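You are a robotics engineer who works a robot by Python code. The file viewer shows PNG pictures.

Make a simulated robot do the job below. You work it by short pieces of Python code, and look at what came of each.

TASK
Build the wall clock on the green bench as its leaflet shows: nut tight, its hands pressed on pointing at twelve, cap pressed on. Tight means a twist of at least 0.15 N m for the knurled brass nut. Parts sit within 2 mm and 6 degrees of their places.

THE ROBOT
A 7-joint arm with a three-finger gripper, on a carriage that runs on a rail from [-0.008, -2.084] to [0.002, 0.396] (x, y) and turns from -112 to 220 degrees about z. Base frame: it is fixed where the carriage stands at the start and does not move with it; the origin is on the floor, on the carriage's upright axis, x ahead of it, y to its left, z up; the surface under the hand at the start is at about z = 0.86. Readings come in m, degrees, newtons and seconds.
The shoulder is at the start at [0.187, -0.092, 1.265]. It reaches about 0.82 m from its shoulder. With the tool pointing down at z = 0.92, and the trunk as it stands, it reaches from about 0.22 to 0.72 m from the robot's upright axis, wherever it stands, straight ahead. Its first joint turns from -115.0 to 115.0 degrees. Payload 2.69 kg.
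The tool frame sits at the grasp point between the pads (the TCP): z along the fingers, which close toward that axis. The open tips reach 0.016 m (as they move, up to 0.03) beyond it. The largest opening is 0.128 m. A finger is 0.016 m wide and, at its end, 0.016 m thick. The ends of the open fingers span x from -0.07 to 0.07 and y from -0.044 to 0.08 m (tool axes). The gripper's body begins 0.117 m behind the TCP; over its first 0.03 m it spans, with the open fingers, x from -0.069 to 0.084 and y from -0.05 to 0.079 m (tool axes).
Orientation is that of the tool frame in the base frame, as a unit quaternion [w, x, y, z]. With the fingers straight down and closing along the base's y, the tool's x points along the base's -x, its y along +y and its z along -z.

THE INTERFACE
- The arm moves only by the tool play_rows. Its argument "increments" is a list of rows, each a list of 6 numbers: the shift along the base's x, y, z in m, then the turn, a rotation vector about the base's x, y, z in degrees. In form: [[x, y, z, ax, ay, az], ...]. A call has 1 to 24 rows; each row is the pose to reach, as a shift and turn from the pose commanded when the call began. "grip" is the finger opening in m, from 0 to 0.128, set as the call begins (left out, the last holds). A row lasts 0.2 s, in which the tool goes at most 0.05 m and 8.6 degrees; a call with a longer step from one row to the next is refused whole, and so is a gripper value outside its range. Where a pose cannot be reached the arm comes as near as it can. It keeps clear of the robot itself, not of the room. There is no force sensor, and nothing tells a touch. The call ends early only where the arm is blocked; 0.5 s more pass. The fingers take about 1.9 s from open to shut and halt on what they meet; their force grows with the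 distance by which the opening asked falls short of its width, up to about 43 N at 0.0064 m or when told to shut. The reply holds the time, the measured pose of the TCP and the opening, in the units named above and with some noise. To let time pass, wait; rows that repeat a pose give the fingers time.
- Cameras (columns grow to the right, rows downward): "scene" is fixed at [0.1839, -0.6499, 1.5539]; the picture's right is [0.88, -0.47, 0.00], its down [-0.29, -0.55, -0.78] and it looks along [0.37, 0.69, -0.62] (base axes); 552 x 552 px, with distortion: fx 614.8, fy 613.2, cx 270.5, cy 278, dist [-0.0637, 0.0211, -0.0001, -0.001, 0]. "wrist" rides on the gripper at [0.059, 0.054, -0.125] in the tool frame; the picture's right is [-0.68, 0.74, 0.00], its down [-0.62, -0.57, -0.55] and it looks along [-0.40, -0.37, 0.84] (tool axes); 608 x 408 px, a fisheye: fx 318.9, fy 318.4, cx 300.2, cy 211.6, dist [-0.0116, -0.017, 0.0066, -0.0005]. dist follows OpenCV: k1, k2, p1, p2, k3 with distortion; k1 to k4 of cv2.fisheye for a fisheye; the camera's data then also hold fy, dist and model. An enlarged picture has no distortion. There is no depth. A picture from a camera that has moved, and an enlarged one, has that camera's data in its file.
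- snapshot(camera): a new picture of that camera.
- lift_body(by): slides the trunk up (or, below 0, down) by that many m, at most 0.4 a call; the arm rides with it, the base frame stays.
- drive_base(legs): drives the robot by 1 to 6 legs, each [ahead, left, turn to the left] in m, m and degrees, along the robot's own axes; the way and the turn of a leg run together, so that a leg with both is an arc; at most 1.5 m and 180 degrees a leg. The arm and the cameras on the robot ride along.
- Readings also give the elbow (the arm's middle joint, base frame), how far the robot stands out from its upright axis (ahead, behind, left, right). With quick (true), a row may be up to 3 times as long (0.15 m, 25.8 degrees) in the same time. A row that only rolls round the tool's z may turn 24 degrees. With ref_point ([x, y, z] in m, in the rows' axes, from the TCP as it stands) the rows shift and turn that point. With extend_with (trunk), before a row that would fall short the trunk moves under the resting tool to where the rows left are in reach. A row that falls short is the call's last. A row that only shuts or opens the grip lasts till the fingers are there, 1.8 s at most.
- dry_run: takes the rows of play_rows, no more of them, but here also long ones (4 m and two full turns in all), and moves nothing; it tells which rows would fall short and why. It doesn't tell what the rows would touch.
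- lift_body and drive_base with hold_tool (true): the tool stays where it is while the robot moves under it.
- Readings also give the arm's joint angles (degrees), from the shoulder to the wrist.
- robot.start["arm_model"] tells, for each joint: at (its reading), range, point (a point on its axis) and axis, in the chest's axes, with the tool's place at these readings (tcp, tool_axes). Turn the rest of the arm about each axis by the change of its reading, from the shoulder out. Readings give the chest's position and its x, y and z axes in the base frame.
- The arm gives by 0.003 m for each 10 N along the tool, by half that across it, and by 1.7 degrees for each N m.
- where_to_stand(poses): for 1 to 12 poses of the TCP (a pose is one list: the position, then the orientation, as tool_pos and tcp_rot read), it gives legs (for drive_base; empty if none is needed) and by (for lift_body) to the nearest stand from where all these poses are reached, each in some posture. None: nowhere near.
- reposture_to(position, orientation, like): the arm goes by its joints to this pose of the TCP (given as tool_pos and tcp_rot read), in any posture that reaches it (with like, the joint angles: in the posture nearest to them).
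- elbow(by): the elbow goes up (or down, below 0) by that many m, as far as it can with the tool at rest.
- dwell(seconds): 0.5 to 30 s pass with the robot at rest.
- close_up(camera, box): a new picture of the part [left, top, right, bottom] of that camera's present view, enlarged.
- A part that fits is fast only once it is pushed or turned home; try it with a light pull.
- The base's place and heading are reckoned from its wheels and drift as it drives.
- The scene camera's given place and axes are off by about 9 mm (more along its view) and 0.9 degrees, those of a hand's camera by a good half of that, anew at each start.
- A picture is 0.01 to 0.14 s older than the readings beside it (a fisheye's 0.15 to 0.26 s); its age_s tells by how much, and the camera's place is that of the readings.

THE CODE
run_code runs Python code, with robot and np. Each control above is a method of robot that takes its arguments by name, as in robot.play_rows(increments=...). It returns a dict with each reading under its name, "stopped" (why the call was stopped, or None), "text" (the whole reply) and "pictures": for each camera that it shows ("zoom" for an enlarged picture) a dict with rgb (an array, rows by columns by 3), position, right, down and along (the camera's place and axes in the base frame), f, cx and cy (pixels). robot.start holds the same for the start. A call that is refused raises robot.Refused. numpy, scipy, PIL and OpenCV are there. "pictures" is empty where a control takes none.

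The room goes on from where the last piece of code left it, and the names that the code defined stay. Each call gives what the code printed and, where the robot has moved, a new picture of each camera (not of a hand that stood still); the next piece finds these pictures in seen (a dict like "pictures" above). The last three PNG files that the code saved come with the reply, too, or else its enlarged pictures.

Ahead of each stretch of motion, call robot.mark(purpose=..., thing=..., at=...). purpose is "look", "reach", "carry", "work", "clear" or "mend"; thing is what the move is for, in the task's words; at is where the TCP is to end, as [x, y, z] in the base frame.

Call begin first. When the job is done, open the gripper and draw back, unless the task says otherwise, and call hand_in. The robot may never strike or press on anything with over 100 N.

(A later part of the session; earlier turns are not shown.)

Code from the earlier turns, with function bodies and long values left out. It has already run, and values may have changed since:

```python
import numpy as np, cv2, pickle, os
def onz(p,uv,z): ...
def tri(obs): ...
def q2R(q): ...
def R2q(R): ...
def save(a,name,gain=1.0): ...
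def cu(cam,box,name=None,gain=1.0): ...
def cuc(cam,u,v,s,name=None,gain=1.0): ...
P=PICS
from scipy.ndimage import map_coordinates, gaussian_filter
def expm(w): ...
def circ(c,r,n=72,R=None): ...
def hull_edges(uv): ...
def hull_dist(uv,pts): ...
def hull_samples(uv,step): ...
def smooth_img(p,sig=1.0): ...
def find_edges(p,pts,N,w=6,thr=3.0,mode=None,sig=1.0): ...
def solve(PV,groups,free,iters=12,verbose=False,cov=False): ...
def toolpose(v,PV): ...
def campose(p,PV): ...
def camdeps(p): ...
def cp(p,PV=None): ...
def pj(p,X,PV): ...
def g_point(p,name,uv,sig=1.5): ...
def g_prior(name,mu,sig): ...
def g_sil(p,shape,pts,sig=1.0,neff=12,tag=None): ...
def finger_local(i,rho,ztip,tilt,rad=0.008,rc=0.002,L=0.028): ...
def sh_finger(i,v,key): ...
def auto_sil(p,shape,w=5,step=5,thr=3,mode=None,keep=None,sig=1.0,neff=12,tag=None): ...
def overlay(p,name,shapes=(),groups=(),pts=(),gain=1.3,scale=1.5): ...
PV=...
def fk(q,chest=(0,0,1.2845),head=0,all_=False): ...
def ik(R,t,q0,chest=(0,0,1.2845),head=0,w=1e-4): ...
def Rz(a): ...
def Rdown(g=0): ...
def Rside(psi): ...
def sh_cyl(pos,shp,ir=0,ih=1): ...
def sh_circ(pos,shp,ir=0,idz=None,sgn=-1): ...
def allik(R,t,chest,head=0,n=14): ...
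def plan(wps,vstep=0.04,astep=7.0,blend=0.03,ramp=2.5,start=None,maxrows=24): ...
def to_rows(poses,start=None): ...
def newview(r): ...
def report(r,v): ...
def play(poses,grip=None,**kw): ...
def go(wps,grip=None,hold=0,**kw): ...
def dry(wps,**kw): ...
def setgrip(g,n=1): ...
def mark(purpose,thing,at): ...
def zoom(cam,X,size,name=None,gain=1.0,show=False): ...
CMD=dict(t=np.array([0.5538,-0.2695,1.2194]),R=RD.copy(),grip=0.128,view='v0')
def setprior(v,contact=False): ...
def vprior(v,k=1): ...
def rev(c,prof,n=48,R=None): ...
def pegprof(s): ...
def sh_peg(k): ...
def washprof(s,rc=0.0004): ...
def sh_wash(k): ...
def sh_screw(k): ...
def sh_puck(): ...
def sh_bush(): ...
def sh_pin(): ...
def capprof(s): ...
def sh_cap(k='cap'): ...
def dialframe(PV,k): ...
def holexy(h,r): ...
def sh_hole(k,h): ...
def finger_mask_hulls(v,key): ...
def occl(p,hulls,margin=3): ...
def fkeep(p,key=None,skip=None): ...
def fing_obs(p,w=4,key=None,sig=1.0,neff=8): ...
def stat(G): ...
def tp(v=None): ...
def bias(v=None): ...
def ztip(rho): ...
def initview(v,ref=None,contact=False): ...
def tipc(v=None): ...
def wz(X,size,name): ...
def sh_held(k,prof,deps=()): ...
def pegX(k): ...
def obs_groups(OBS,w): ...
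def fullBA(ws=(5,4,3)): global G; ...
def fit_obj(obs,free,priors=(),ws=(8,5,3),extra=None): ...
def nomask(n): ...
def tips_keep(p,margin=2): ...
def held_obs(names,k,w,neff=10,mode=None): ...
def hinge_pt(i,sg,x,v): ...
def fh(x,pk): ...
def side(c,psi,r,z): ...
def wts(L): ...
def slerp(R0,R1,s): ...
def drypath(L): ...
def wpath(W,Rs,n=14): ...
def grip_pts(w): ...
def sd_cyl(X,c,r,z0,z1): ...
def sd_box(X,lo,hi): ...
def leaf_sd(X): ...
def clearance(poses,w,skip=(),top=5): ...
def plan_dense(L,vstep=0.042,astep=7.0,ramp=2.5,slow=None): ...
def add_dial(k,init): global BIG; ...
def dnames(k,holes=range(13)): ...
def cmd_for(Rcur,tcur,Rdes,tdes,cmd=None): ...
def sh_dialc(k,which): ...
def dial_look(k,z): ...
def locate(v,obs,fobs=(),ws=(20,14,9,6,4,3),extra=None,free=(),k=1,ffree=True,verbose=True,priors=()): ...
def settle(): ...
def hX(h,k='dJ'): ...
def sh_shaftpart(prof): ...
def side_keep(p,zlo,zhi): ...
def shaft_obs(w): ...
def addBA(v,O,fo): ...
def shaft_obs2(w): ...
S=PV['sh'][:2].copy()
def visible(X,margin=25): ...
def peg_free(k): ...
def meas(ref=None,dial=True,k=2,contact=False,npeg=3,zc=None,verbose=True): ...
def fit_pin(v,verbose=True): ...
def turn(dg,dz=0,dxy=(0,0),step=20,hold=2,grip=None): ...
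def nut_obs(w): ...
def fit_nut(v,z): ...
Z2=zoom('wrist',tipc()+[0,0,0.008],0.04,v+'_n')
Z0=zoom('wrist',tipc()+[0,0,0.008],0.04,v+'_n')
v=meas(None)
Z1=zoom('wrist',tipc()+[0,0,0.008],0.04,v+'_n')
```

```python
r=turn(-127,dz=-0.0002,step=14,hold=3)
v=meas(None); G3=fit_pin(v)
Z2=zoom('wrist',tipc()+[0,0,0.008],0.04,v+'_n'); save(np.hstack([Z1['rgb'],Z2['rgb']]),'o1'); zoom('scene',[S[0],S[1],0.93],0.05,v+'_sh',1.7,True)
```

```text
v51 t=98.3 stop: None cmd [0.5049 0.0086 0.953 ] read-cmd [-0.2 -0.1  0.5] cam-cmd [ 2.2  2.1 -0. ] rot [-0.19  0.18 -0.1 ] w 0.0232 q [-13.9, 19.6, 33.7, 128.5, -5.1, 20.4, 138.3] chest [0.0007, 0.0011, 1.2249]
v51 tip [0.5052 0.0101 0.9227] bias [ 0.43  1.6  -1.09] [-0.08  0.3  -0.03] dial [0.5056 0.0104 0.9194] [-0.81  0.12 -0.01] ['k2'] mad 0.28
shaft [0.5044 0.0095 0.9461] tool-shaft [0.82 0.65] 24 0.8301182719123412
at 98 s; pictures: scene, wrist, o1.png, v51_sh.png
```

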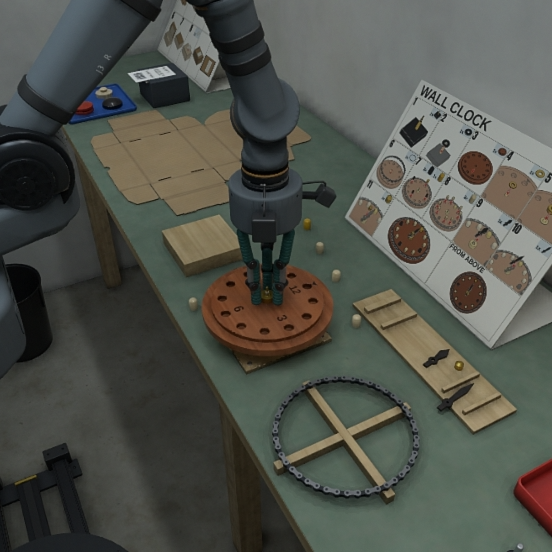

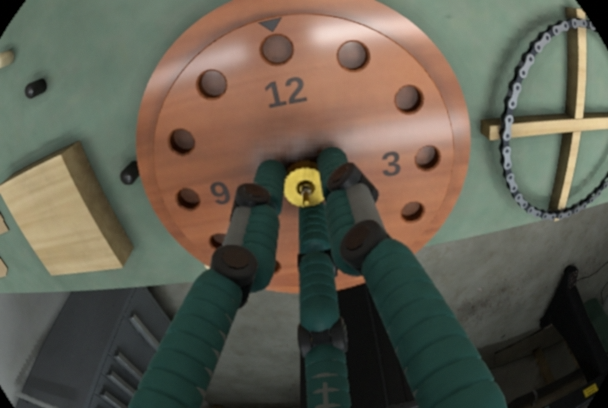

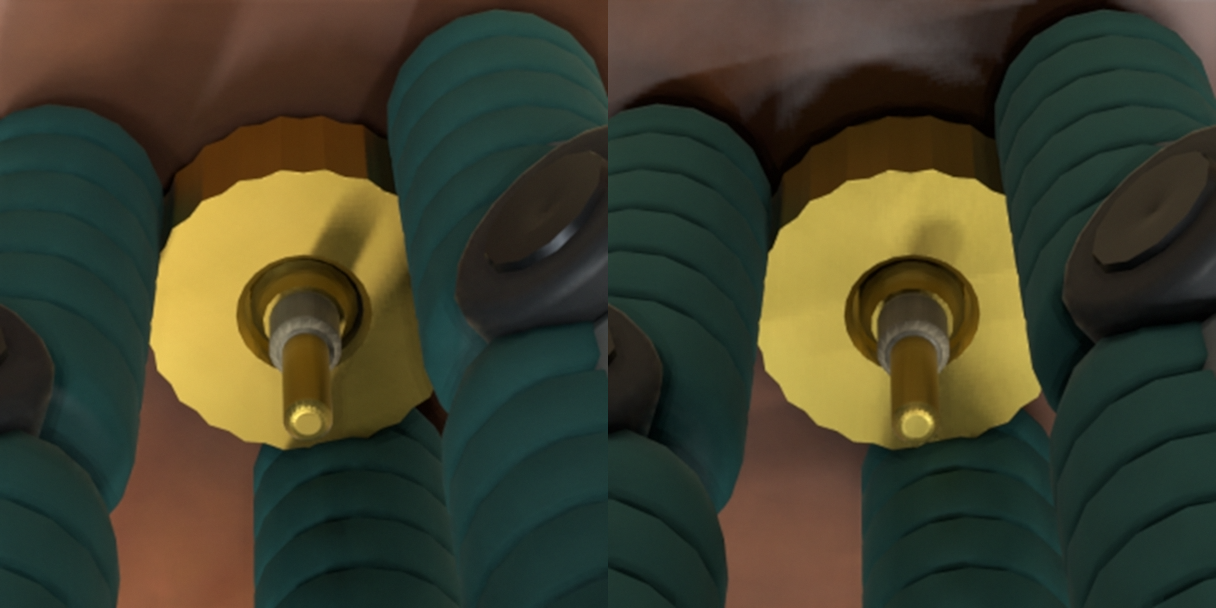

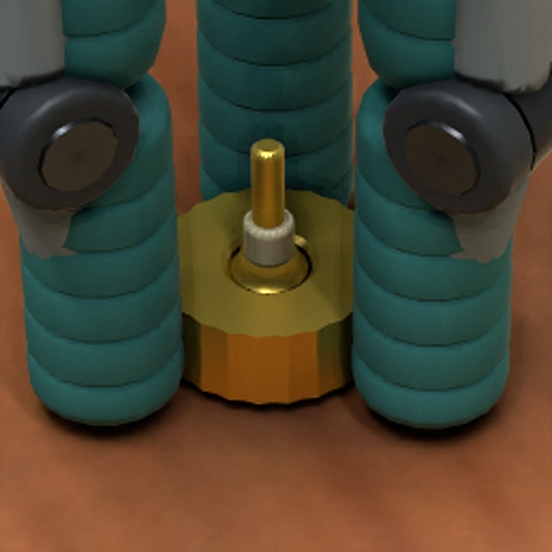

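```python
r=setgrip(0.032)
r=turn(299,dz=0.0008,step=24,hold=0)
r=setgrip(0.016,2)
v=meas(None); G3=fit_pin(v); Z0=zoom('wrist',tipc()+[0,0,0.008],0.04,v+'_n')
r=turn(-172,dz=-0.0001,step=14,hold=3)
v=meas(None); G3=fit_pin(v)
Z1=zoom('wrist',tipc()+[0,0,0.008],0.04,v+'_n'); save(np.hstack([Z0['rgb'],Z1['rgb']]),'o1'); zoom('scene',[S[0],S[1],0.93],0.05,v+'_sh',1.7,True)
```

```text
v52 t=99.8 stop: None cmd [0.5049 0.0086 0.953 ] read-cmd [-0.5 -0.4  0.1] cam-cmd [2.1 2.1 0.1] rot [-0.18  0.21 -0.11] w 0.032 q [-13.9, 19.6, 33.8, 128.4, -5.1, 20.6, 138.2] chest [0.0002, 0.0012, 1.2249]
v53 t=102.9 stop: None cmd [0.5049 0.0086 0.9538] read-cmd [-0.7 -0.8 -1.2] cam-cmd [ 3.   0.6 -0.6] rot [-0.27  0.08  0.23] w 0.032 q [24.1, -37.9, 35.5, 124.0, -6.8, 23.7, -141.7] chest [0.0002, 0.0012, 1.2249]
v54 t=104.0 stop: None cmd [0.5049 0.0086 0.9538] read-cmd [-0.6 -0.6 -0.2] cam-cmd [ 2.9  0.3 -0.5] rot [-0.21 -0.06  0.06] w 0.0227 q [24.1, -37.9, 35.3, 124.0, -6.9, 23.9, -141.6] chest [0.0002, 0.0012, 1.2249]
v54 tip [0.5046 0.0088 0.9241] bias [-0.32  0.35 -0.47] [-0.17  0.04  0.21] dial [0.5052 0.0093 0.9192] [-0.53  0.03  0.01] ['c5', 'c4', 'k2'] mad 0.25
shaft [0.5049 0.0086 0.9461] tool-shaft [-0.34  0.2 ] 40 0.3543538725440598
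v55 t=107.3 stop: None cmd [0.5049 0.0086 0.9537] read-cmd [-0.2 -0.5 -0.5] cam-cmd [-0.3  1.6  0.2] rot [-0.17 -0.21  0.34] w 0.0227 q [4.3, -8.4, 33.4, 129.5, -5.3, 19.9, 21.0] chest [0.0002, 0.0012, 1.2249]
v55 tip [0.5049 0.009  0.9237] bias [ 0.05  0.54 -0.86] [-0.13  0.1   0.59] dial [0.5053 0.0094 0.919 ] [-1.33  0.    0.03] ['c5', 'c4'] mad 0.19
shaft [0.5047 0.0094 0.9461] tool-shaft [ 0.21 -0.34] 33 0.4170897243128735
at 107 s; pictures: scene, wrist, o1.png, v55_sh.png
```

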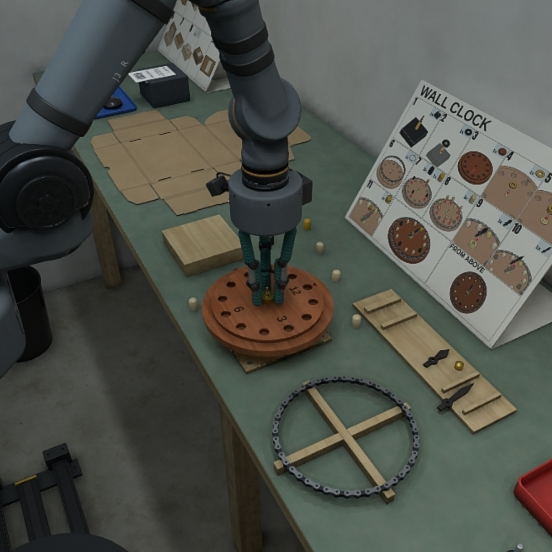

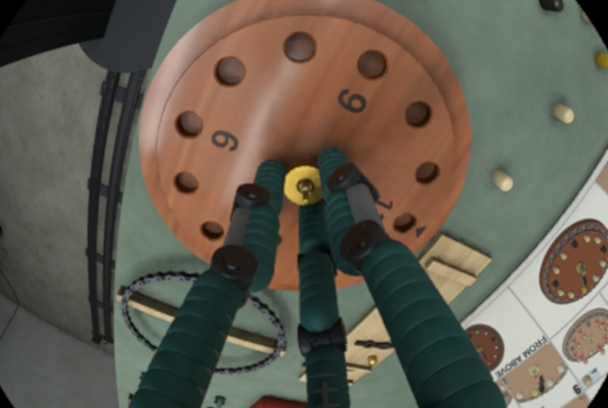

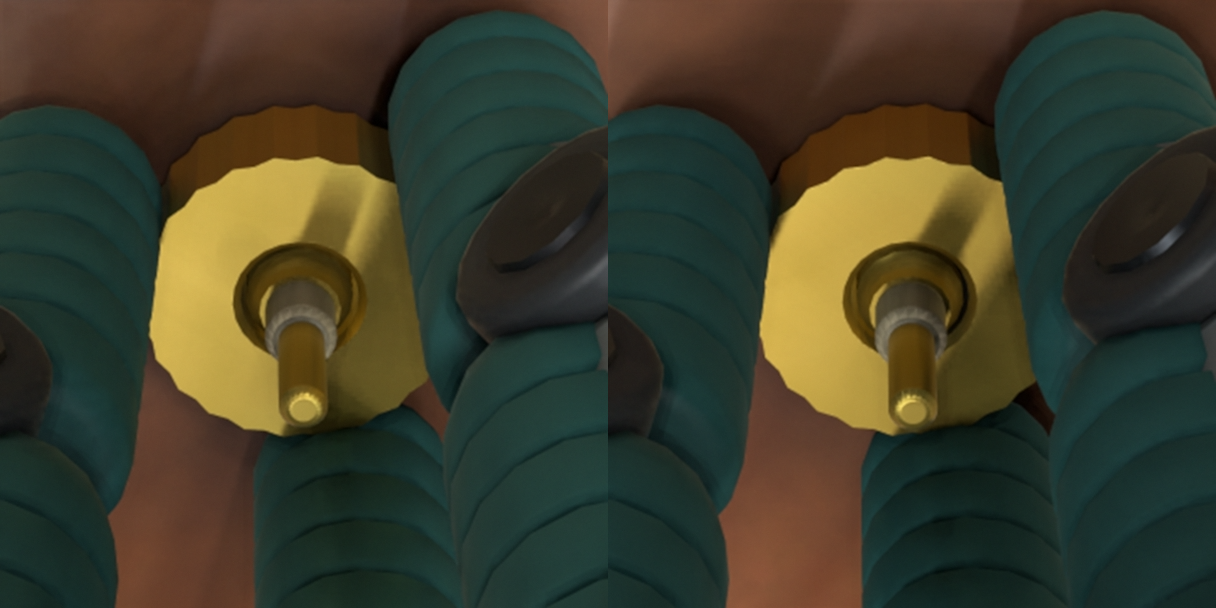

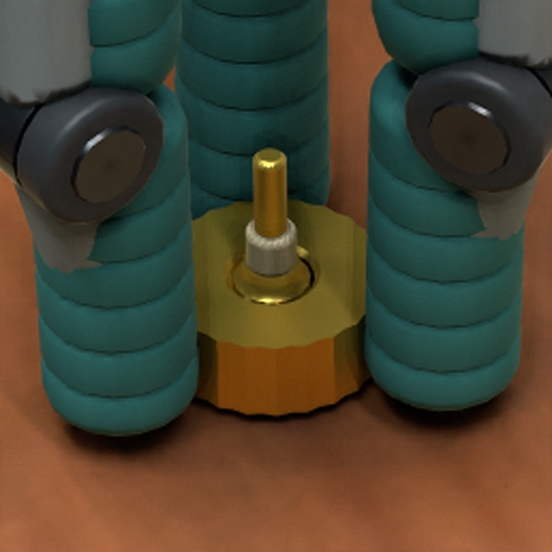

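```python
r=turn(-22,step=7.5,hold=3)
v=meas(None); G3=fit_pin(v)
Z2=zoom('wrist',tipc()+[0,0,0.008],0.04,v+'_n'); save(np.hstack([Z1['rgb'],Z2['rgb']]),'o1'); zoom('scene',[S[0],S[1],0.93],0.05,v+'_sh',1.7,True)
```

```text
v56 t=108.6 stop: None cmd [0.5049 0.0086 0.9537] read-cmd [-0.1 -0.7 -0.5] cam-cmd [ 0.2  1.6 -1.1] rot [-0.14 -0.    0.  ] w 0.0234 q [1.1, -3.4, 33.3, 129.7, -5.1, 19.8, 41.3] chest [0.0002, 0.0012, 1.2249]
v56 tip [0.5049 0.0089 0.9236] bias [ 0.06  0.41 -0.94] [-0.21  0.1   0.22] dial [0.5053 0.0094 0.919 ] [-1.27  0.02  0.05] ['c5'] mad 0.18
shaft [0.5049 0.0094 0.9461] tool-shaft [-0.01 -0.51] 37 0.9126034638434533
at 109 s; pictures: scene, wrist, o1.png, v56_sh.png
```

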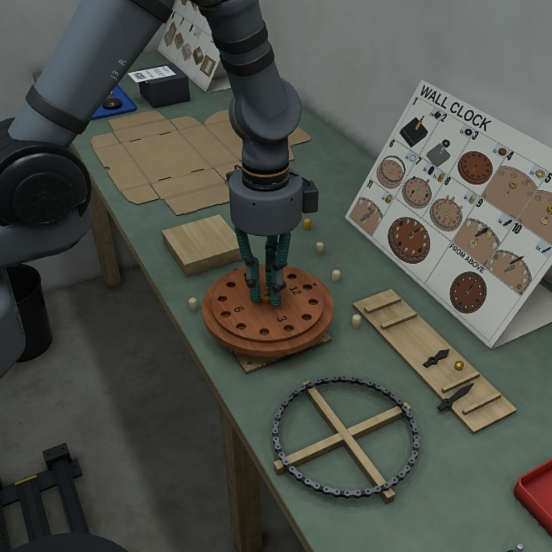

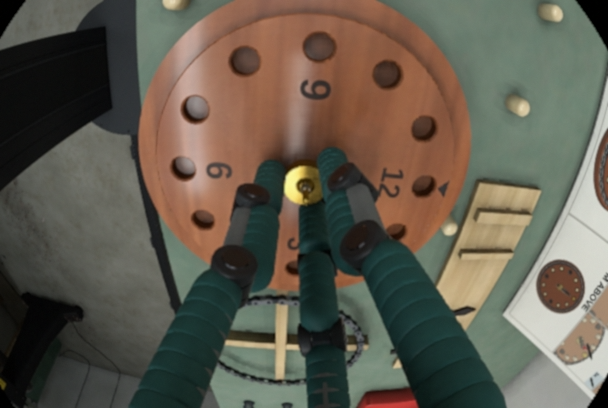

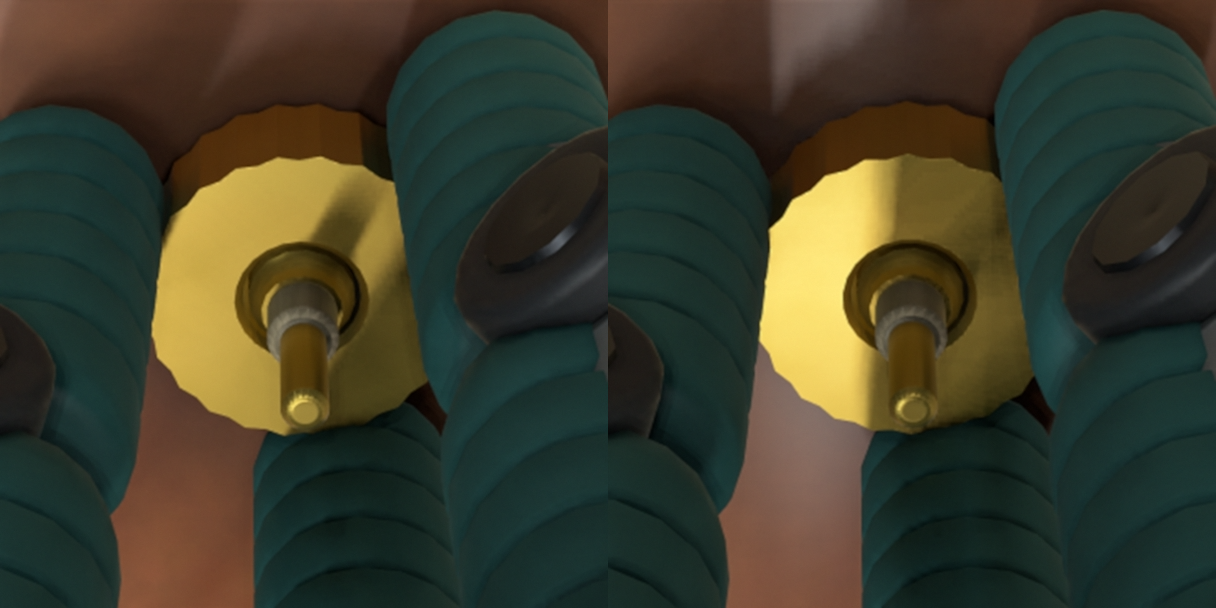

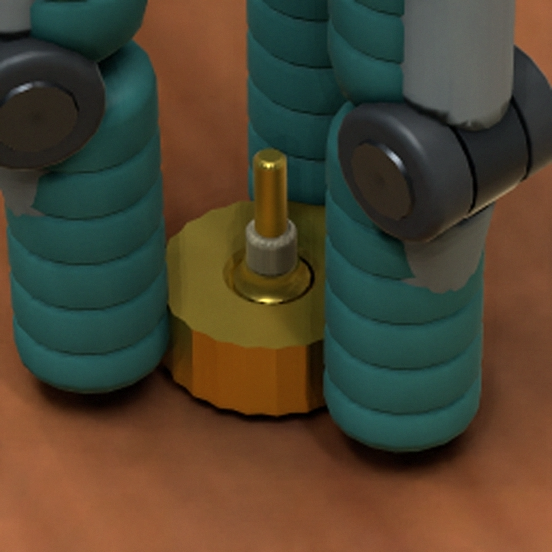

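```python
va=v; pa=cu('wrist',[100,20,500,408]); pa['view']=va
mark('clear','nut',CMD['t']+[0,0,0.05])
r=setgrip(0.034,3)
v=meas(None); pb=cu('wrist',[100,20,500,408]); pb['view']=v
def rel_pose(pa,pb,z=0.9197):
    ga=cv2.cvtColor(pa['rgb'],cv2.COLOR_RGB2GRAY); gb=cv2.cvtColor(pb['rgb'],cv2.COLOR_RGB2GRAY)
    pts=cv2.goodFeaturesToTrack(ga,400,0.01,6)[:,0]
    X=onz(cp(pa),pts,z); k=(np.linalg.norm(X[:,:2]-S,axis=1)<0.086)&(np.linalg.norm(X[:,:2]-S,axis=1)>0.04)&fkeep(pa)(pts,None)&fkeep(pb)(pts,None)
    pts=pts[k]; q,st,_=cv2.calcOpticalFlowPyrLK(ga,gb,pts[:,None].astype(np.float32),None,winSize=(21,21))
    A=onz(cp(pa),pts,z)[:,:2]; B=onz(cp(pa),q[:,0],z)[:,:2]
    M,inl=cv2.estimateAffinePartial2D(A*1000,B*1000,ransacReprojThreshold=0.2)
    return np.degrees(np.arctan2(M[1,0],M[0,0])),int(inl.sum())
print('dial turned in the picture by',rel_pose(pa,pb))
for u_ in ('v44','v45','v46','v49','v50','v51','v54','v55','v56',v): print(u_,bias(u_)[1].round(2),np.degrees(PV['dJ_'+u_][3]).round(2))
zoom('scene',[S[0],S[1],0.93],0.05,v+'_sh',1.7,True)
```

```text
v57 t=109.8 stop: None cmd [0.5049 0.0086 0.9537] read-cmd [-0.1 -0.7 -0.5] cam-cmd [ 0.3  1.5 -1.1] rot [-0.14 -0.01  0.01] w 0.0338 q [1.1, -3.4, 33.3, 129.6, -5.1, 19.8, 41.3] chest [0.0002, 0.0012, 1.2249]
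v57 tip [0.505  0.0089 0.9229] bias [ 0.14  0.41 -1.  ] [-0.16  0.12  0.2 ] dial [0.5054 0.0095 0.9189] [-1.24  0.02  0.04] ['c5'] mad 0.18
dial turned in the picture by (np.float64(0.03535724734067184), 30)
v44 [-0.02 -0.07  0.03] -0.64
v45 [-0.01  0.14  0.05] -0.84
v46 [ 0.08  0.1  -0.02] -0.86
v49 [-0.03  0.22  0.26] -0.87
v50 [-0.07 -0.05 -0.3 ] -0.78
v51 [-0.08  0.3  -0.03] -0.81
v54 [-0.17  0.04  0.21] -0.53
v55 [-0.13  0.1   0.59] -1.33
v56 [-0.21  0.1   0.22] -1.27
v57 [-0.16  0.12  0.2 ] -1.24
at 110 s; pictures: scene, wrist, v57_sh.png
```

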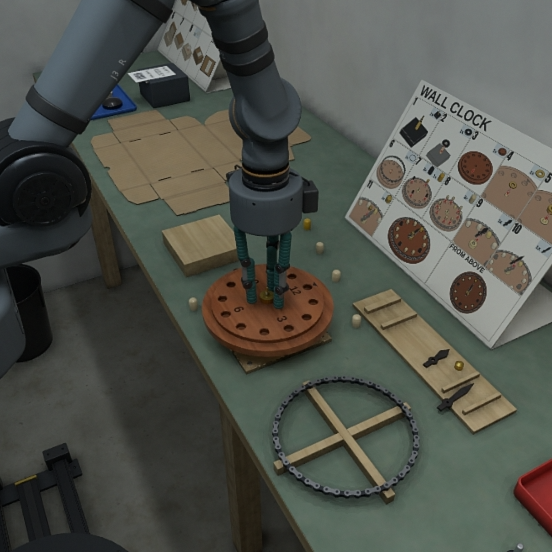

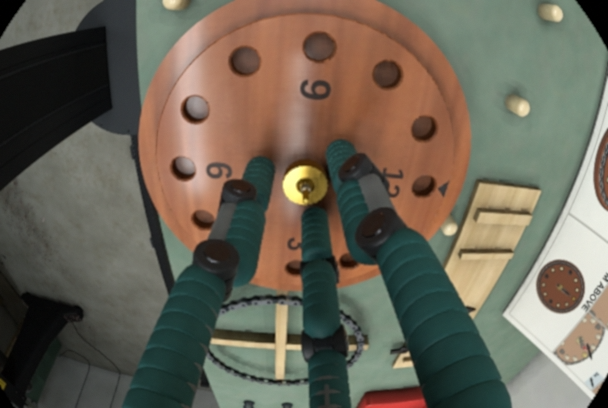

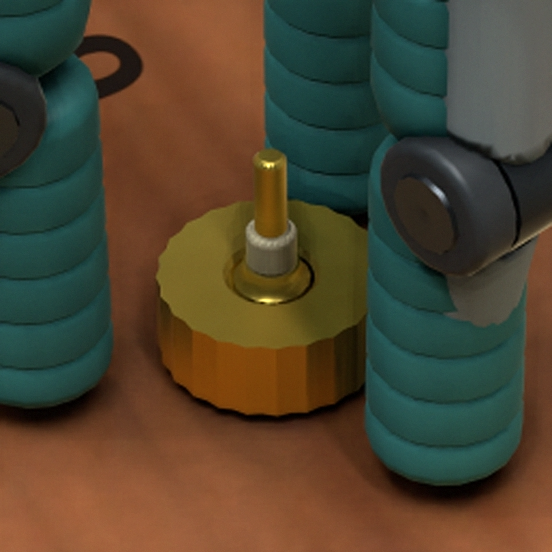

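```python
zoom('scene',[0.49,-0.24,0.88],0.24,'s_ring2')
def blobs(p,rpx):
    g=cv2.cvtColor(p['rgb'],cv2.COLOR_RGB2GRAY).astype(np.float32)
    d=gaussian_filter(g,rpx*1.3)-gaussian_filter(g,rpx*0.6)
    from scipy.ndimage import maximum_filter
    m=(d==maximum_filter(d,int(rpx*3)))&(d>3); ys,xs=np.nonzero(m); out=[]
    for x,y in zip(xs,ys):
        if 1<x<g.shape[1]-2 and 1<y<g.shape[0]-2:
            a=np.linspace(0,2*np.pi,12,endpoint=False); ring=map_coordinates(g,[y+1.5*rpx*np.sin(a),x+1.6*rpx*np.cos(a)],order=1)
            if ring.min()>g[y,x]+10:
                out.append([x+0.5*(d[y,x-1]-d[y,x+1])/(d[y,x-1]-2*d[y,x]+d[y,x+1]),y+0.5*(d[y-1,x]-d[y+1,x])/(d[y-1,x]-2*d[y,x]+d[y+1,x])])
    return np.array(out)
B={n:blobs(P[n],r_) for n,r_ in (('s_ring',3.6),('w_ring',4.2))}
def fitc(X):
    k=np.ones(len(X),bool)
    for i in range(5):
        A=np.c_[2*X[k,:2],np.ones(k.sum())]; s=np.linalg.lstsq(A,(X[k,:2]**2).sum(1),rcond=None)[0]; R=np.sqrt(s[2]+s[0]**2+s[1]**2)
        e=np.linalg.norm(X[:,:2]-s[:2],axis=1)-R; k=abs(e)<max(0.0004,2*np.median(abs(e)))
    return s[:2],R,k
for z in (0.880,0.885,0.888,0.890,0.893):
    print(z,[(n,)+fitc(onz(cp(P[n]),B[n],z))[:2]+(fitc(onz(cp(P[n]),B[n],z))[2].sum(),) for n in B])
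zoom('scene',[0.43,-0.31,0.88],0.07,'s_ringz',1.8,True); zoom('scene',[0.49,-0.15,0.88],0.07,'s_ringz2',1.8,True)
wz([0.50,-0.15,0.88],0.10,'ring'); save(P[v+'_ring'],'o1',1.4)
```

```text
0.88 [('s_ring', array([ 0.4958, -0.2342]), np.float64(0.09388893080908661), np.int64(46)), ('w_ring', array([ 0.4939, -0.2368]), np.float64(0.09405575733470589), np.int64(33))]
0.885 [('s_ring', array([ 0.4935, -0.2372]), np.float64(0.09319121768240199), np.int64(46)), ('w_ring', array([ 0.4939, -0.2365]), np.float64(0.09304451626527695), np.int64(33))]
0.888 [('s_ring', array([ 0.4921, -0.239 ]), np.float64(0.09277258980639261), np.int64(46)), ('w_ring', array([ 0.4939, -0.2364]), np.float64(0.09243777162362093), np.int64(33))]
0.89 [('s_ring', array([ 0.4911, -0.2402]), np.float64(0.09249350455571909), np.int64(46)), ('w_ring', array([ 0.4939, -0.2363]), np.float64(0.09203327519584911), np.int64(33))]
0.893 [('s_ring', array([ 0.4897, -0.242 ]), np.float64(0.09207487667970715), np.int64(46)), ('w_ring', array([ 0.4938, -0.2362]), np.float64(0.09142653055419052), np.int64(33))]
at 110 s; pictures: s_ringz.png, s_ringz2.png, o1.png
```

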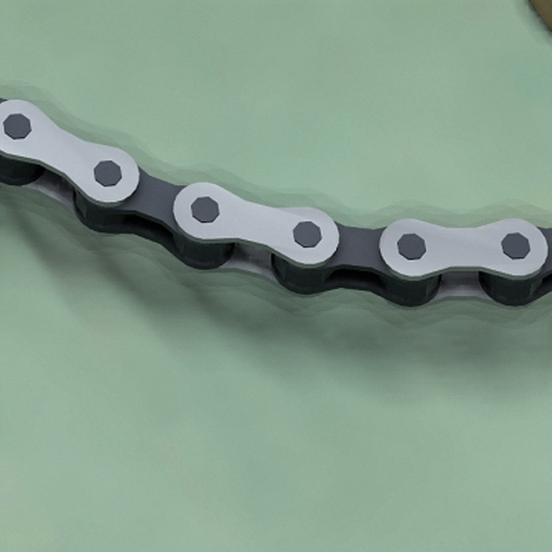

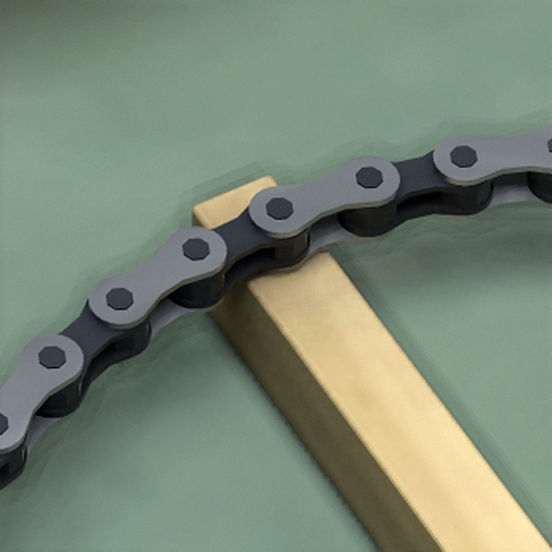

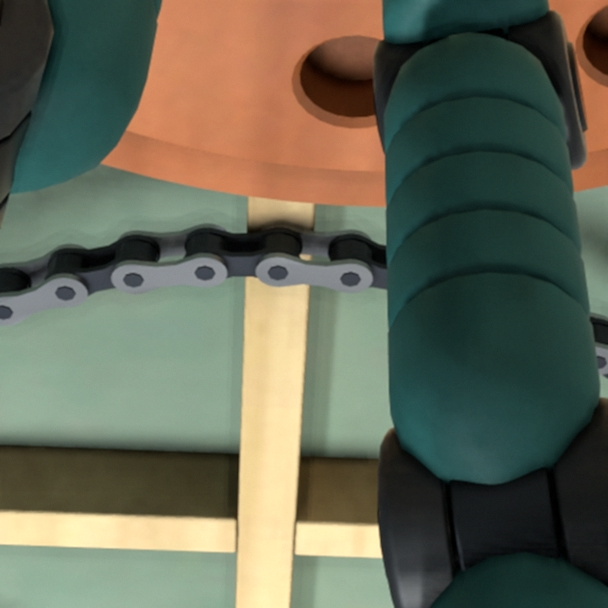

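```python
def ztip(rho): return 0.030-(0.076-np.sqrt(0.076**2-(rho-0.0285)**2))
def ringframe(PV,k):
    d=PV[k]; return expm([d[4],d[5],0])@expm([0,0,d[3]]), d[:3]
def ringpins(PV,k):
    R,t=ringframe(PV,k); a=np.arange(46)*2*np.pi/46
    return np.c_[np.cos(a),np.sin(a),0*a]*PV['ringR'][0]@R.T+t
def g_ring(p,k,uvs,tol=6):
    pr=pj(p,ringpins(PV,k),PV); D=np.linalg.norm(uvs[:,None]-pr[None],axis=2); j=D.argmin(1); ok=D.min(1)<tol; j=j[ok]; U=uvs[ok]
    return dict(f=lambda PV:((pj(p,ringpins(PV,k)[j],PV)-U)/0.5).ravel(),deps=camdeps(p)+[k,'ringR'],c=2,wt=min(1,15/max(len(j),1)),tag=('ring',len(j)),pts=U)
PV['ringR']=np.array([0.0931]); X=onz(cp(P['s_ring']),B['s_ring'],0.884); c_=np.array([0.4939,-0.2366])
ph=np.angle(np.exp(46j*np.arctan2(*(X[:,:2]-c_).T[::-1])).mean())/46
PV['ring0']=np.array([0.4939,-0.2366,0.884,ph,0,0])
for i in range(2):
    Gr=[g_ring(P[n],'ring0',B[n]) for n in B]; solve(PV,Gr,['ring0','ringR'],5)
print(PV['ring0'],PV['ringR'],[(g['tag'],np.median(abs(g['f'](PV)))) for g in Gr])
RC=PV['ring0'][:3].copy()
az=np.arange(46)*360/46+np.degrees(ph); azg=az[np.argmin(abs(az-135))]; print(azg)
eg=Rz(azg)@[1,0,0]; gam=azg+180-330
tipg=np.r_[RC[:2]+0.0965*eg[:2],RC[2]-0.006]; tg=tipg+[0,0,0.0288]-[0,0.0003,-0.0005]
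c0=CMD['t'].copy()
wp=[(c0+[0,0,0.04],None,0.03),(tg+[0.003,0.006,0.075],Rdown(gam)),(tg,Rdown(gam),0.025)]
ps=plan(wp,blend=[0.015,0.04]); print(len(ps),clearance(ps,0.034),drypath(ps))
mark('reach','chain ring',tg)
r=play(ps+[ps[-1]]*2,grip=0.030)
v=CMD['view']; initview(v)
zoom('wrist',tipg,0.08,v+'_wf',1.3,True); zoom('scene',tipg+[0,0,0.005],0.09,v+'_sf',1.6,True)
wz(RC+0.04*eg,0.16,'ring'); save(P[v+'_ring'],'o1')
```

```text
[ 0.4939 -0.2366  0.8839  0.0652  0.0008 -0.0009] [0.0933] [(('ring', 46), np.float64(0.3117396230207987)), (('ring', 33), np.float64(0.29486632692993453))]
136.779533156077
12 [('dial', 10.3, 0), ('shaft', 12.6, 0), ('table', 17.7, 11), ('puck', 23.3, 0), ('plate', 61.8, 0)] every row is in reach
v58 t=112.8 stop: None cmd [ 0.4236 -0.1708  0.9072] read-cmd [-0.1  1.7 -0.3] cam-cmd [ 0.3  1.  -0.3] rot [-0.12 -0.31 -0.02] w 0.03 q [31.3, -10.3, 40.3, 140.2, -1.5, -0.7, -6.0] chest [0.0013, -0.0004, 1.2242]
at 113 s; pictures: scene, wrist, v58_wf.png, v58_sf.png, o1.png
```

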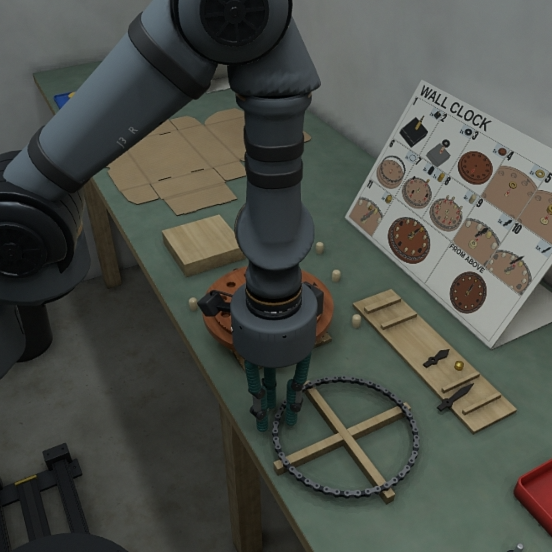

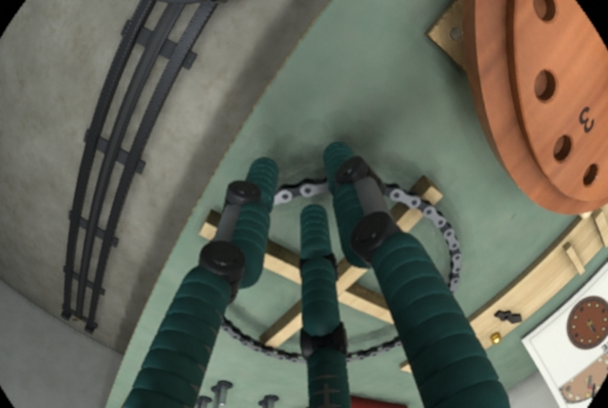

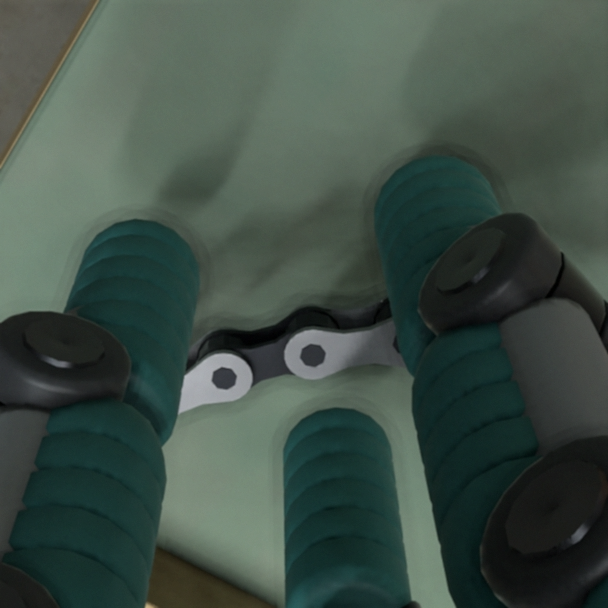

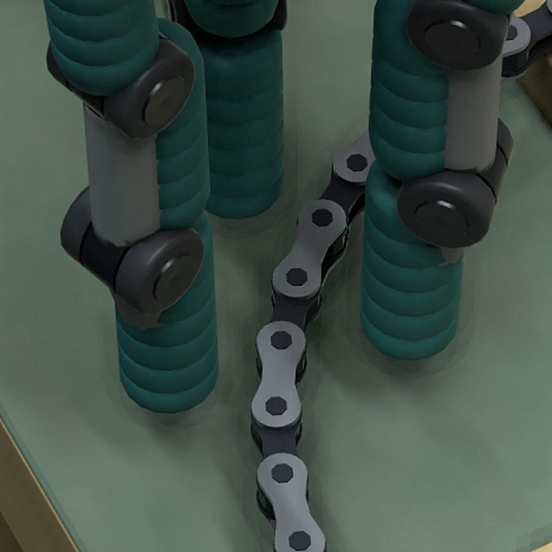

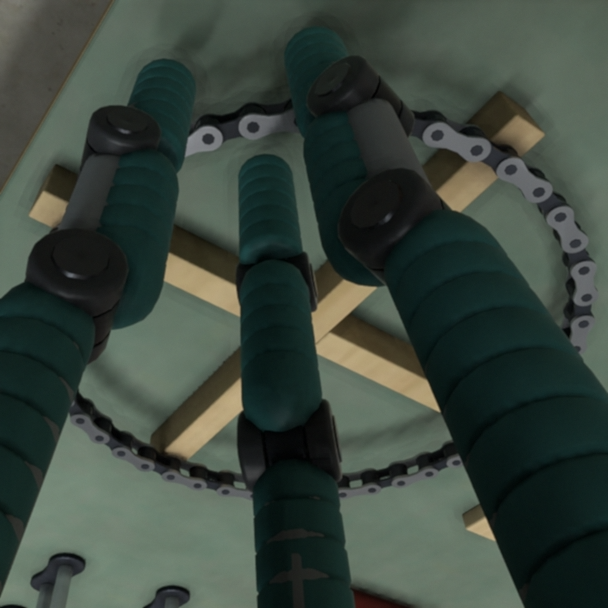

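```python
def pin_obs(p,k,w,minpx=2.5,keep=None,thr=6):
    Xs=ringpins(PV,k); R,_=ringframe(PV,k); h,wd=p['rgb'].shape[:2]; J=[];U=[];Rc,tc=campose(p,PV)
    g=smooth_img(p,0.8).mean(2)
    for j,X in enumerate(Xs):
        if (X-tc)@Rc[:,2]<0.03: continue
        c=pj(p,X,PV)
        if not(12<c[0]<wd-12 and 12<c[1]<h-12): continue
        if keep is not None and not keep(c[None],None)[0]: continue
        e1=pj(p,circ(X,0.0009,8,R),PV)-c; e2=pj(p,circ(X,0.0028,12,R),PV)-c
        if np.linalg.norm(e2,axis=1).min()<minpx: continue
        s=np.arange(-w,w+.01,0.5); O=np.stack(np.meshgrid(s,s),-1).reshape(-1,2)+c
        sm=lambda E:map_coordinates(g,[(O[:,None,1]+E[None,:,1]),(O[:,None,0]+E[None,:,0])],order=1,mode='nearest')
        e3=e1*1.6; e4=e2*0.8
        sc=np.sort(sm(e2),1)[:,:6].mean(1)+sm(e4).mean(1)-sm(e1).mean(1)-sm(e3).mean(1)
        i=sc.argmax()
        if sc[i]>2*thr and np.abs(O[i]-c).max()<w-0.4:
            m=sc>sc[i]*0.9; m&=np.linalg.norm(O-O[i],axis=1)<5; J.append(j); U.append((O[m]*(sc[m]-sc[i]*0.9)[:,None]).sum(0)/(sc[m]-sc[i]*0.9).sum())
    if not J: return None
    U=np.array(U); J=np.array(J)
    return dict(f=lambda PV:((pj(p,ringpins(PV,k)[J],PV)-U)/0.7).ravel(),deps=camdeps(p)+[k,'ringR'],c=2,wt=min(1,15/len(J)),tag=('ring',p['cam']),pts=np.repeat(U,2,0),p=p)
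def rkeep(p): return tips_keep(p,6)
wz([0.441,-0.053,0.8675],0.06,'sD')
G=locate(v,{v+'_sD':['screwD']},[v+'_wf',v+'_sf'],extra=lambda w:[pin_obs(P[v+'_wf'],'ring0',w,keep=rkeep(P[v+'_wf'])),pin_obs(P[v+'_ring'],'ring0',min(w,8),keep=fkeep(P[v+'_ring']))],ws=(12,8,5,4))
print(tipg, (tipc()-tipg)*1000)
overlay(P[v+'_ring'],'o1',[],G,pts=ringpins(PV,'ring0'))
print('cross',tri([(cp(P[v+'_ring']),(545,134)),(cp(P['s_ringz2']),(270,175))]),tri([(cp(P[v+'_ring']),(508,106)),(cp(P['s_ringz2']),(193,203))]))
```

```text
v58 bias [-0.84  0.45  0.31] [ 0.05 -0.22  0.09] sd [0.05 0.06 0.08] f [0.0229 0.0298 0.0217] tip [ 0.4229 -0.1704  0.8777]
  mad screwD:38/0.6 0:26/0.4 1:35/0.3 2:37/0.4 0:25/0.9 1:42/0.7 2:40/0.4 wrist:4/0.6 wrist:24/0.3
[ 0.4236 -0.1705  0.8779] [-0.7219  0.1692 -0.1868]
cross (array([ 0.5002, -0.1316,  0.875 ]), array([0.0001, 0.0001])) (array([ 0.4877, -0.1312,  0.8737]), array([0.0019, 0.0019]))
at 113 s; pictures: o1.png
```

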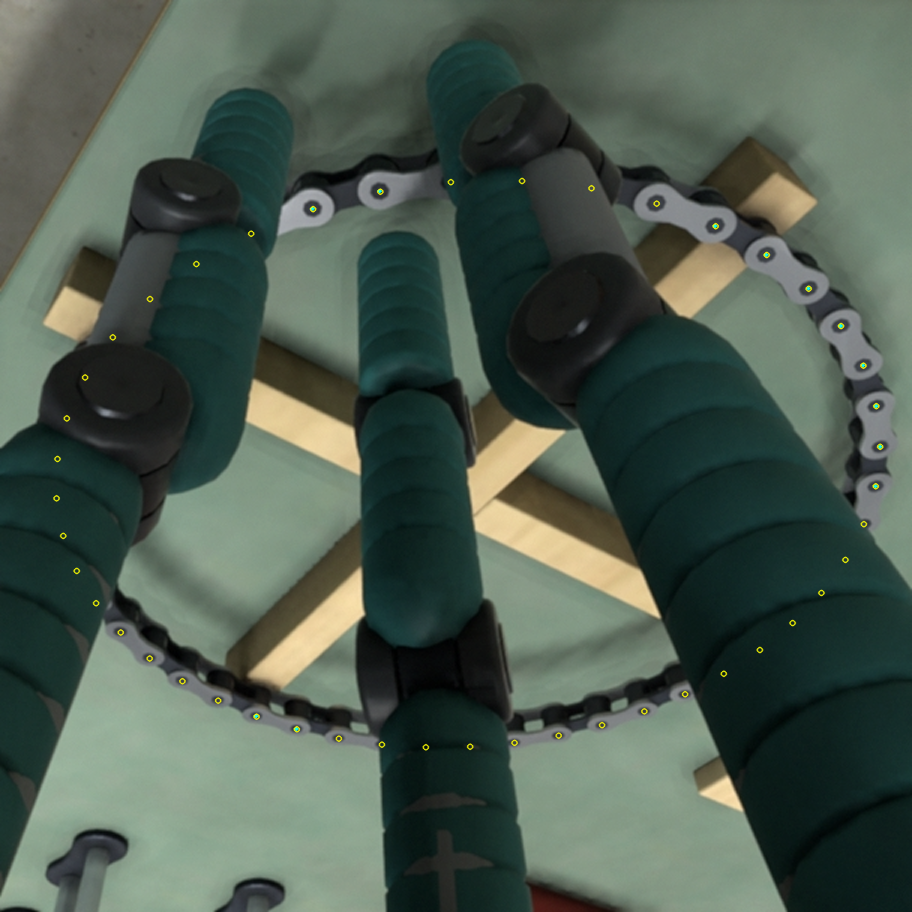

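```python
r=go([(CMD['t']+[0.0006,-0.0002,-0.0009],None)],ramp=0.5)
r=setgrip(0.004)
mark('carry','chain ring',[0.435,0.075,0.95])
r=go([(CMD['t']+[0,0,0.025],None)],vstep=0.008,ramp=1.5,hold=3)
v=CMD['view']; initview(v,'v58')
zoom('scene',RC+[0,0,0.02],0.25,v+'_sr',1.6,True); zoom('scene',tipc(),0.09,v+'_sf',1.6,True)
wz(RC+0.03*eg+[0,0,0.025],0.18,'ring'); save(P[v+'_ring'],'o1'); wz(tipc(),0.08,'wf'); wz([0.441,-0.053,0.8675],0.06,'sD')
```

```text
v59 t=113.2 stop: None cmd [ 0.4242 -0.171   0.9063] read-cmd [ 0.3  1.4 -0.5] cam-cmd [0.2 2.1 2.2] rot [-0.09 -0.23 -0.11] w 0.03 q [31.4, -10.4, 40.6, 139.9, -1.2, -0.6, -6.3] chest [0.0013, -0.0005, 1.2242]
v60 t=114.2 stop: None cmd [ 0.4242 -0.171   0.9063] read-cmd [ 0.4  1.4 -0.6] cam-cmd [0.3 2.  2. ] rot [-0.1  -0.25 -0.1 ] w 0.014 q [31.4, -10.4, 40.7, 139.9, -1.2, -0.7, -6.3] chest [0.0012, -0.0005, 1.2242]
v61 t=115.9 stop: None cmd [ 0.4242 -0.171   0.9313] read-cmd [ 1.5  0.6 -1.6] cam-cmd [0.9 1.5 0.2] rot [ 0.19 -0.01  0.02] w 0.014 q [31.7, -10.9, 34.8, 140.1, -0.8, 6.1, -9.8] chest [0.0013, -0.0005, 1.2242]
at 116 s; pictures: scene, wrist, v61_sr.png, v61_sf.png, o1.png
```

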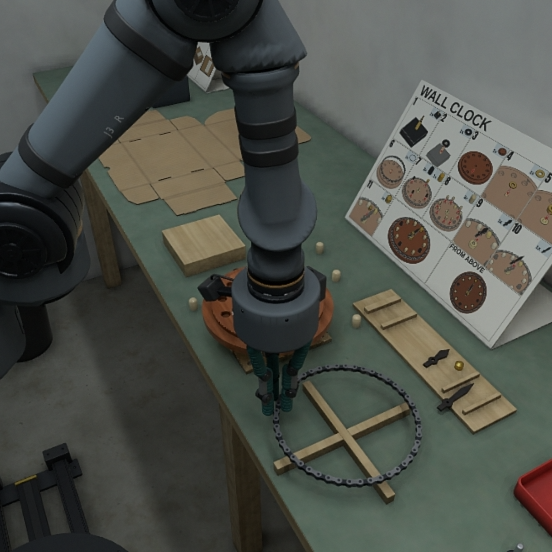

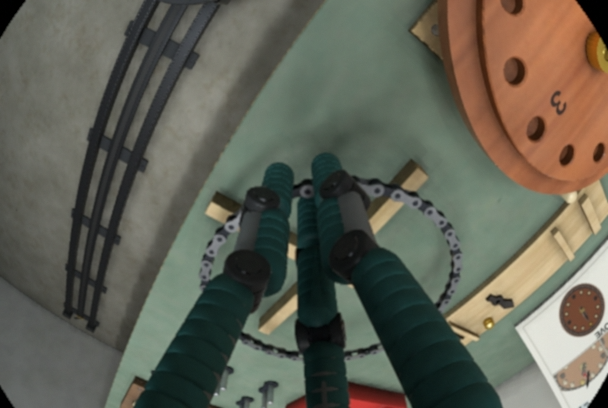

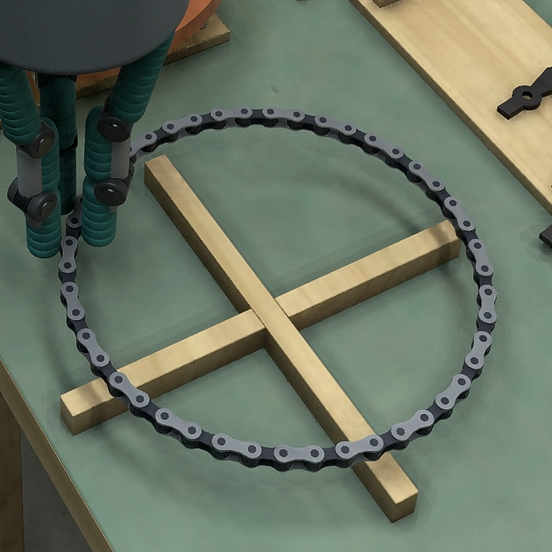

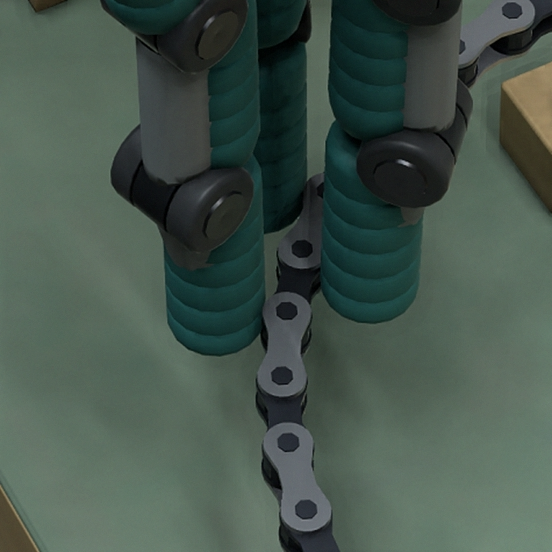

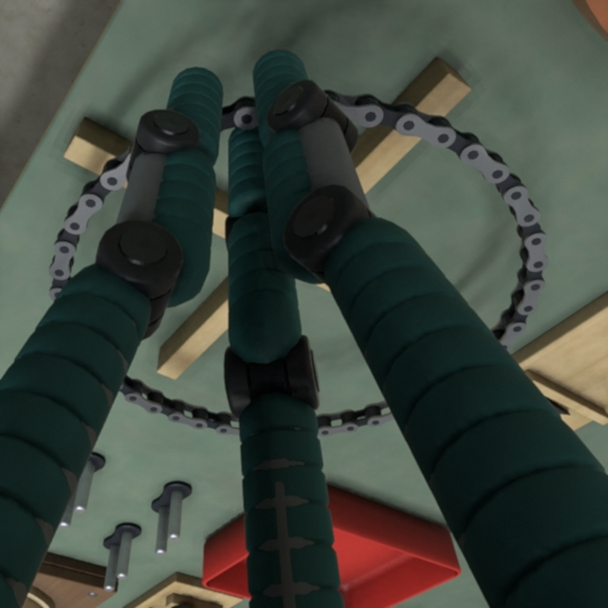

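```python
PV['ringH']=PV['ring0']+[0,0,0.0238,0,0,0]
def ring_ex(v,k): return lambda w:[pin_obs(P[v+'_sr'],k,min(w,7),keep=fkeep(P[v+'_sr'])),pin_obs(P[v+'_ring'],k,min(w,8),keep=rkeep2(P[v+'_ring']))]
def rkeep2(p): return fkeep(p)
G=locate(v,{v+'_sD':['screwD']},[v+'_wf',v+'_sf'],extra=ring_ex(v,'ringH'),free=['ringH'],ws=(12,8,6,5,4))
print(PV['ringH'],np.degrees(PV['ringH'][3:]))
Rr,tr=ringframe(PV,'ringH'); near=tr+Rr@Rz(-np.degrees(PV['ringH'][3]))@eg*0.0933; print('near top',near,'tip',tipc(),'overlap',near[2]-tipc()[2])
overlay(P[v+'_sr'],'o1',[],G,pts=ringpins(PV,'ringH'))
```

```text
v61 bias [ 0.62  0.91 -0.72] [0.12 0.11 0.06] sd [0.1  0.18 0.26] f [0.0146 0.0282 0.0199] tip [ 0.4247 -0.1701  0.9024]
  mad screwD:30/0.4 0:29/0.3 1:4/1.4 2:37/0.2 0:5/0.2 1:45/0.2 2:40/0.2 scene:84/0.1 wrist:34/0.1
[ 0.4955 -0.2358  0.9066  0.0672  0.018   0.0171] [3.8496 1.0287 0.979 ]
near top [ 0.4275 -0.1719  0.9089] tip [ 0.4247 -0.1701  0.9024] overlap 0.006501835068131068
at 116 s; pictures: o1.png
```

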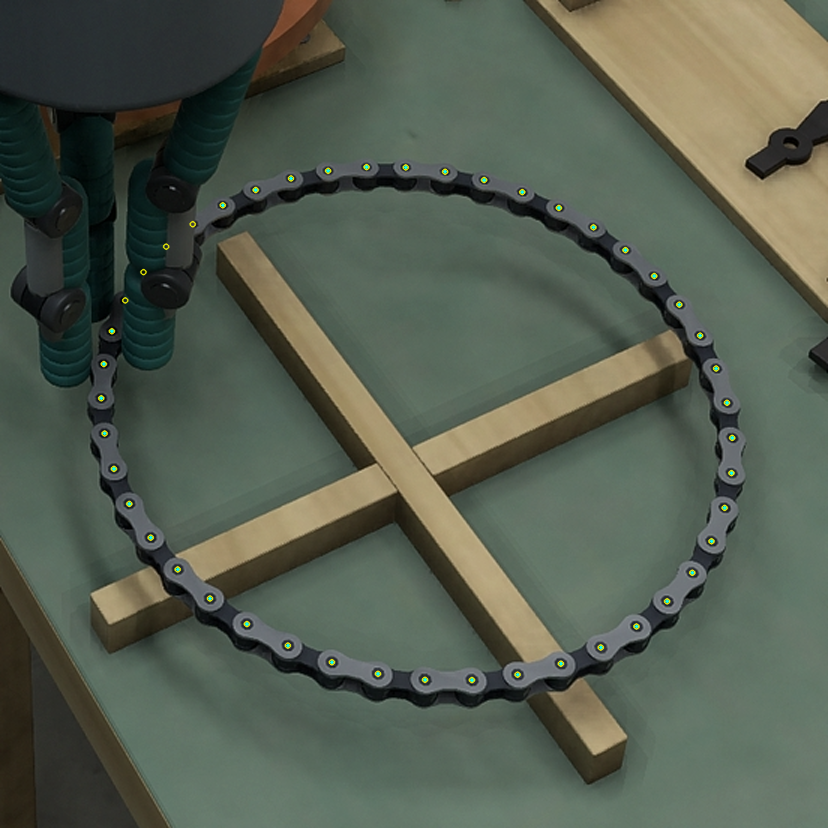

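```python
p=cuc('scene',468,292,60,'s_above2',1.7)
p0=P['s_above']; src=np.array([(309,249),(332,284),(335,327),(320,370),(288,398),(249,405),(213,389),(191,355),(188,312),(203,271),(234,243),(273,235)],float)
n0=(src-[p0['cx'],p0['cy']])/p0['f']*p['f']+[p['cx'],p['cy']]
dst=np.array([(400+250*np.sin(np.radians(30*h)),400-250*np.cos(np.radians(30*h))) for h in range(12)])
Hm,_=cv2.findHomography(n0,dst); im=cv2.warpPerspective(np.clip(p['rgb']*1.8,0,255).astype(np.uint8),Hm,(800,800),flags=cv2.INTER_CUBIC); save(im,'o1')
a=np.radians(np.arange(0,360,0.25)); g=im.mean(2)
for rr in (312,318,324,330,336):
    pr=map_coordinates(g,[400-rr*np.cos(a),400+rr*np.sin(a)],order=1)
    for m in (23,46):
        c=(pr*np.exp(1j*m*a)).mean(); print(rr,m,round(abs(c),2),round(np.degrees(np.angle(c))/m,2),end=' | ')
    print()
```

```text
312 23 0.21 7.38 | 312 46 3.11 -0.04 | 
318 23 10.44 -0.35 | 318 46 6.28 -3.66 | 
324 23 10.76 7.66 | 324 46 2.72 2.7 | 
330 23 11.42 7.69 | 330 46 1.25 -1.84 | 
336 23 10.44 0.12 | 336 46 7.96 3.62 |
at 116 s; pictures: s_above2.png, o1.png
```

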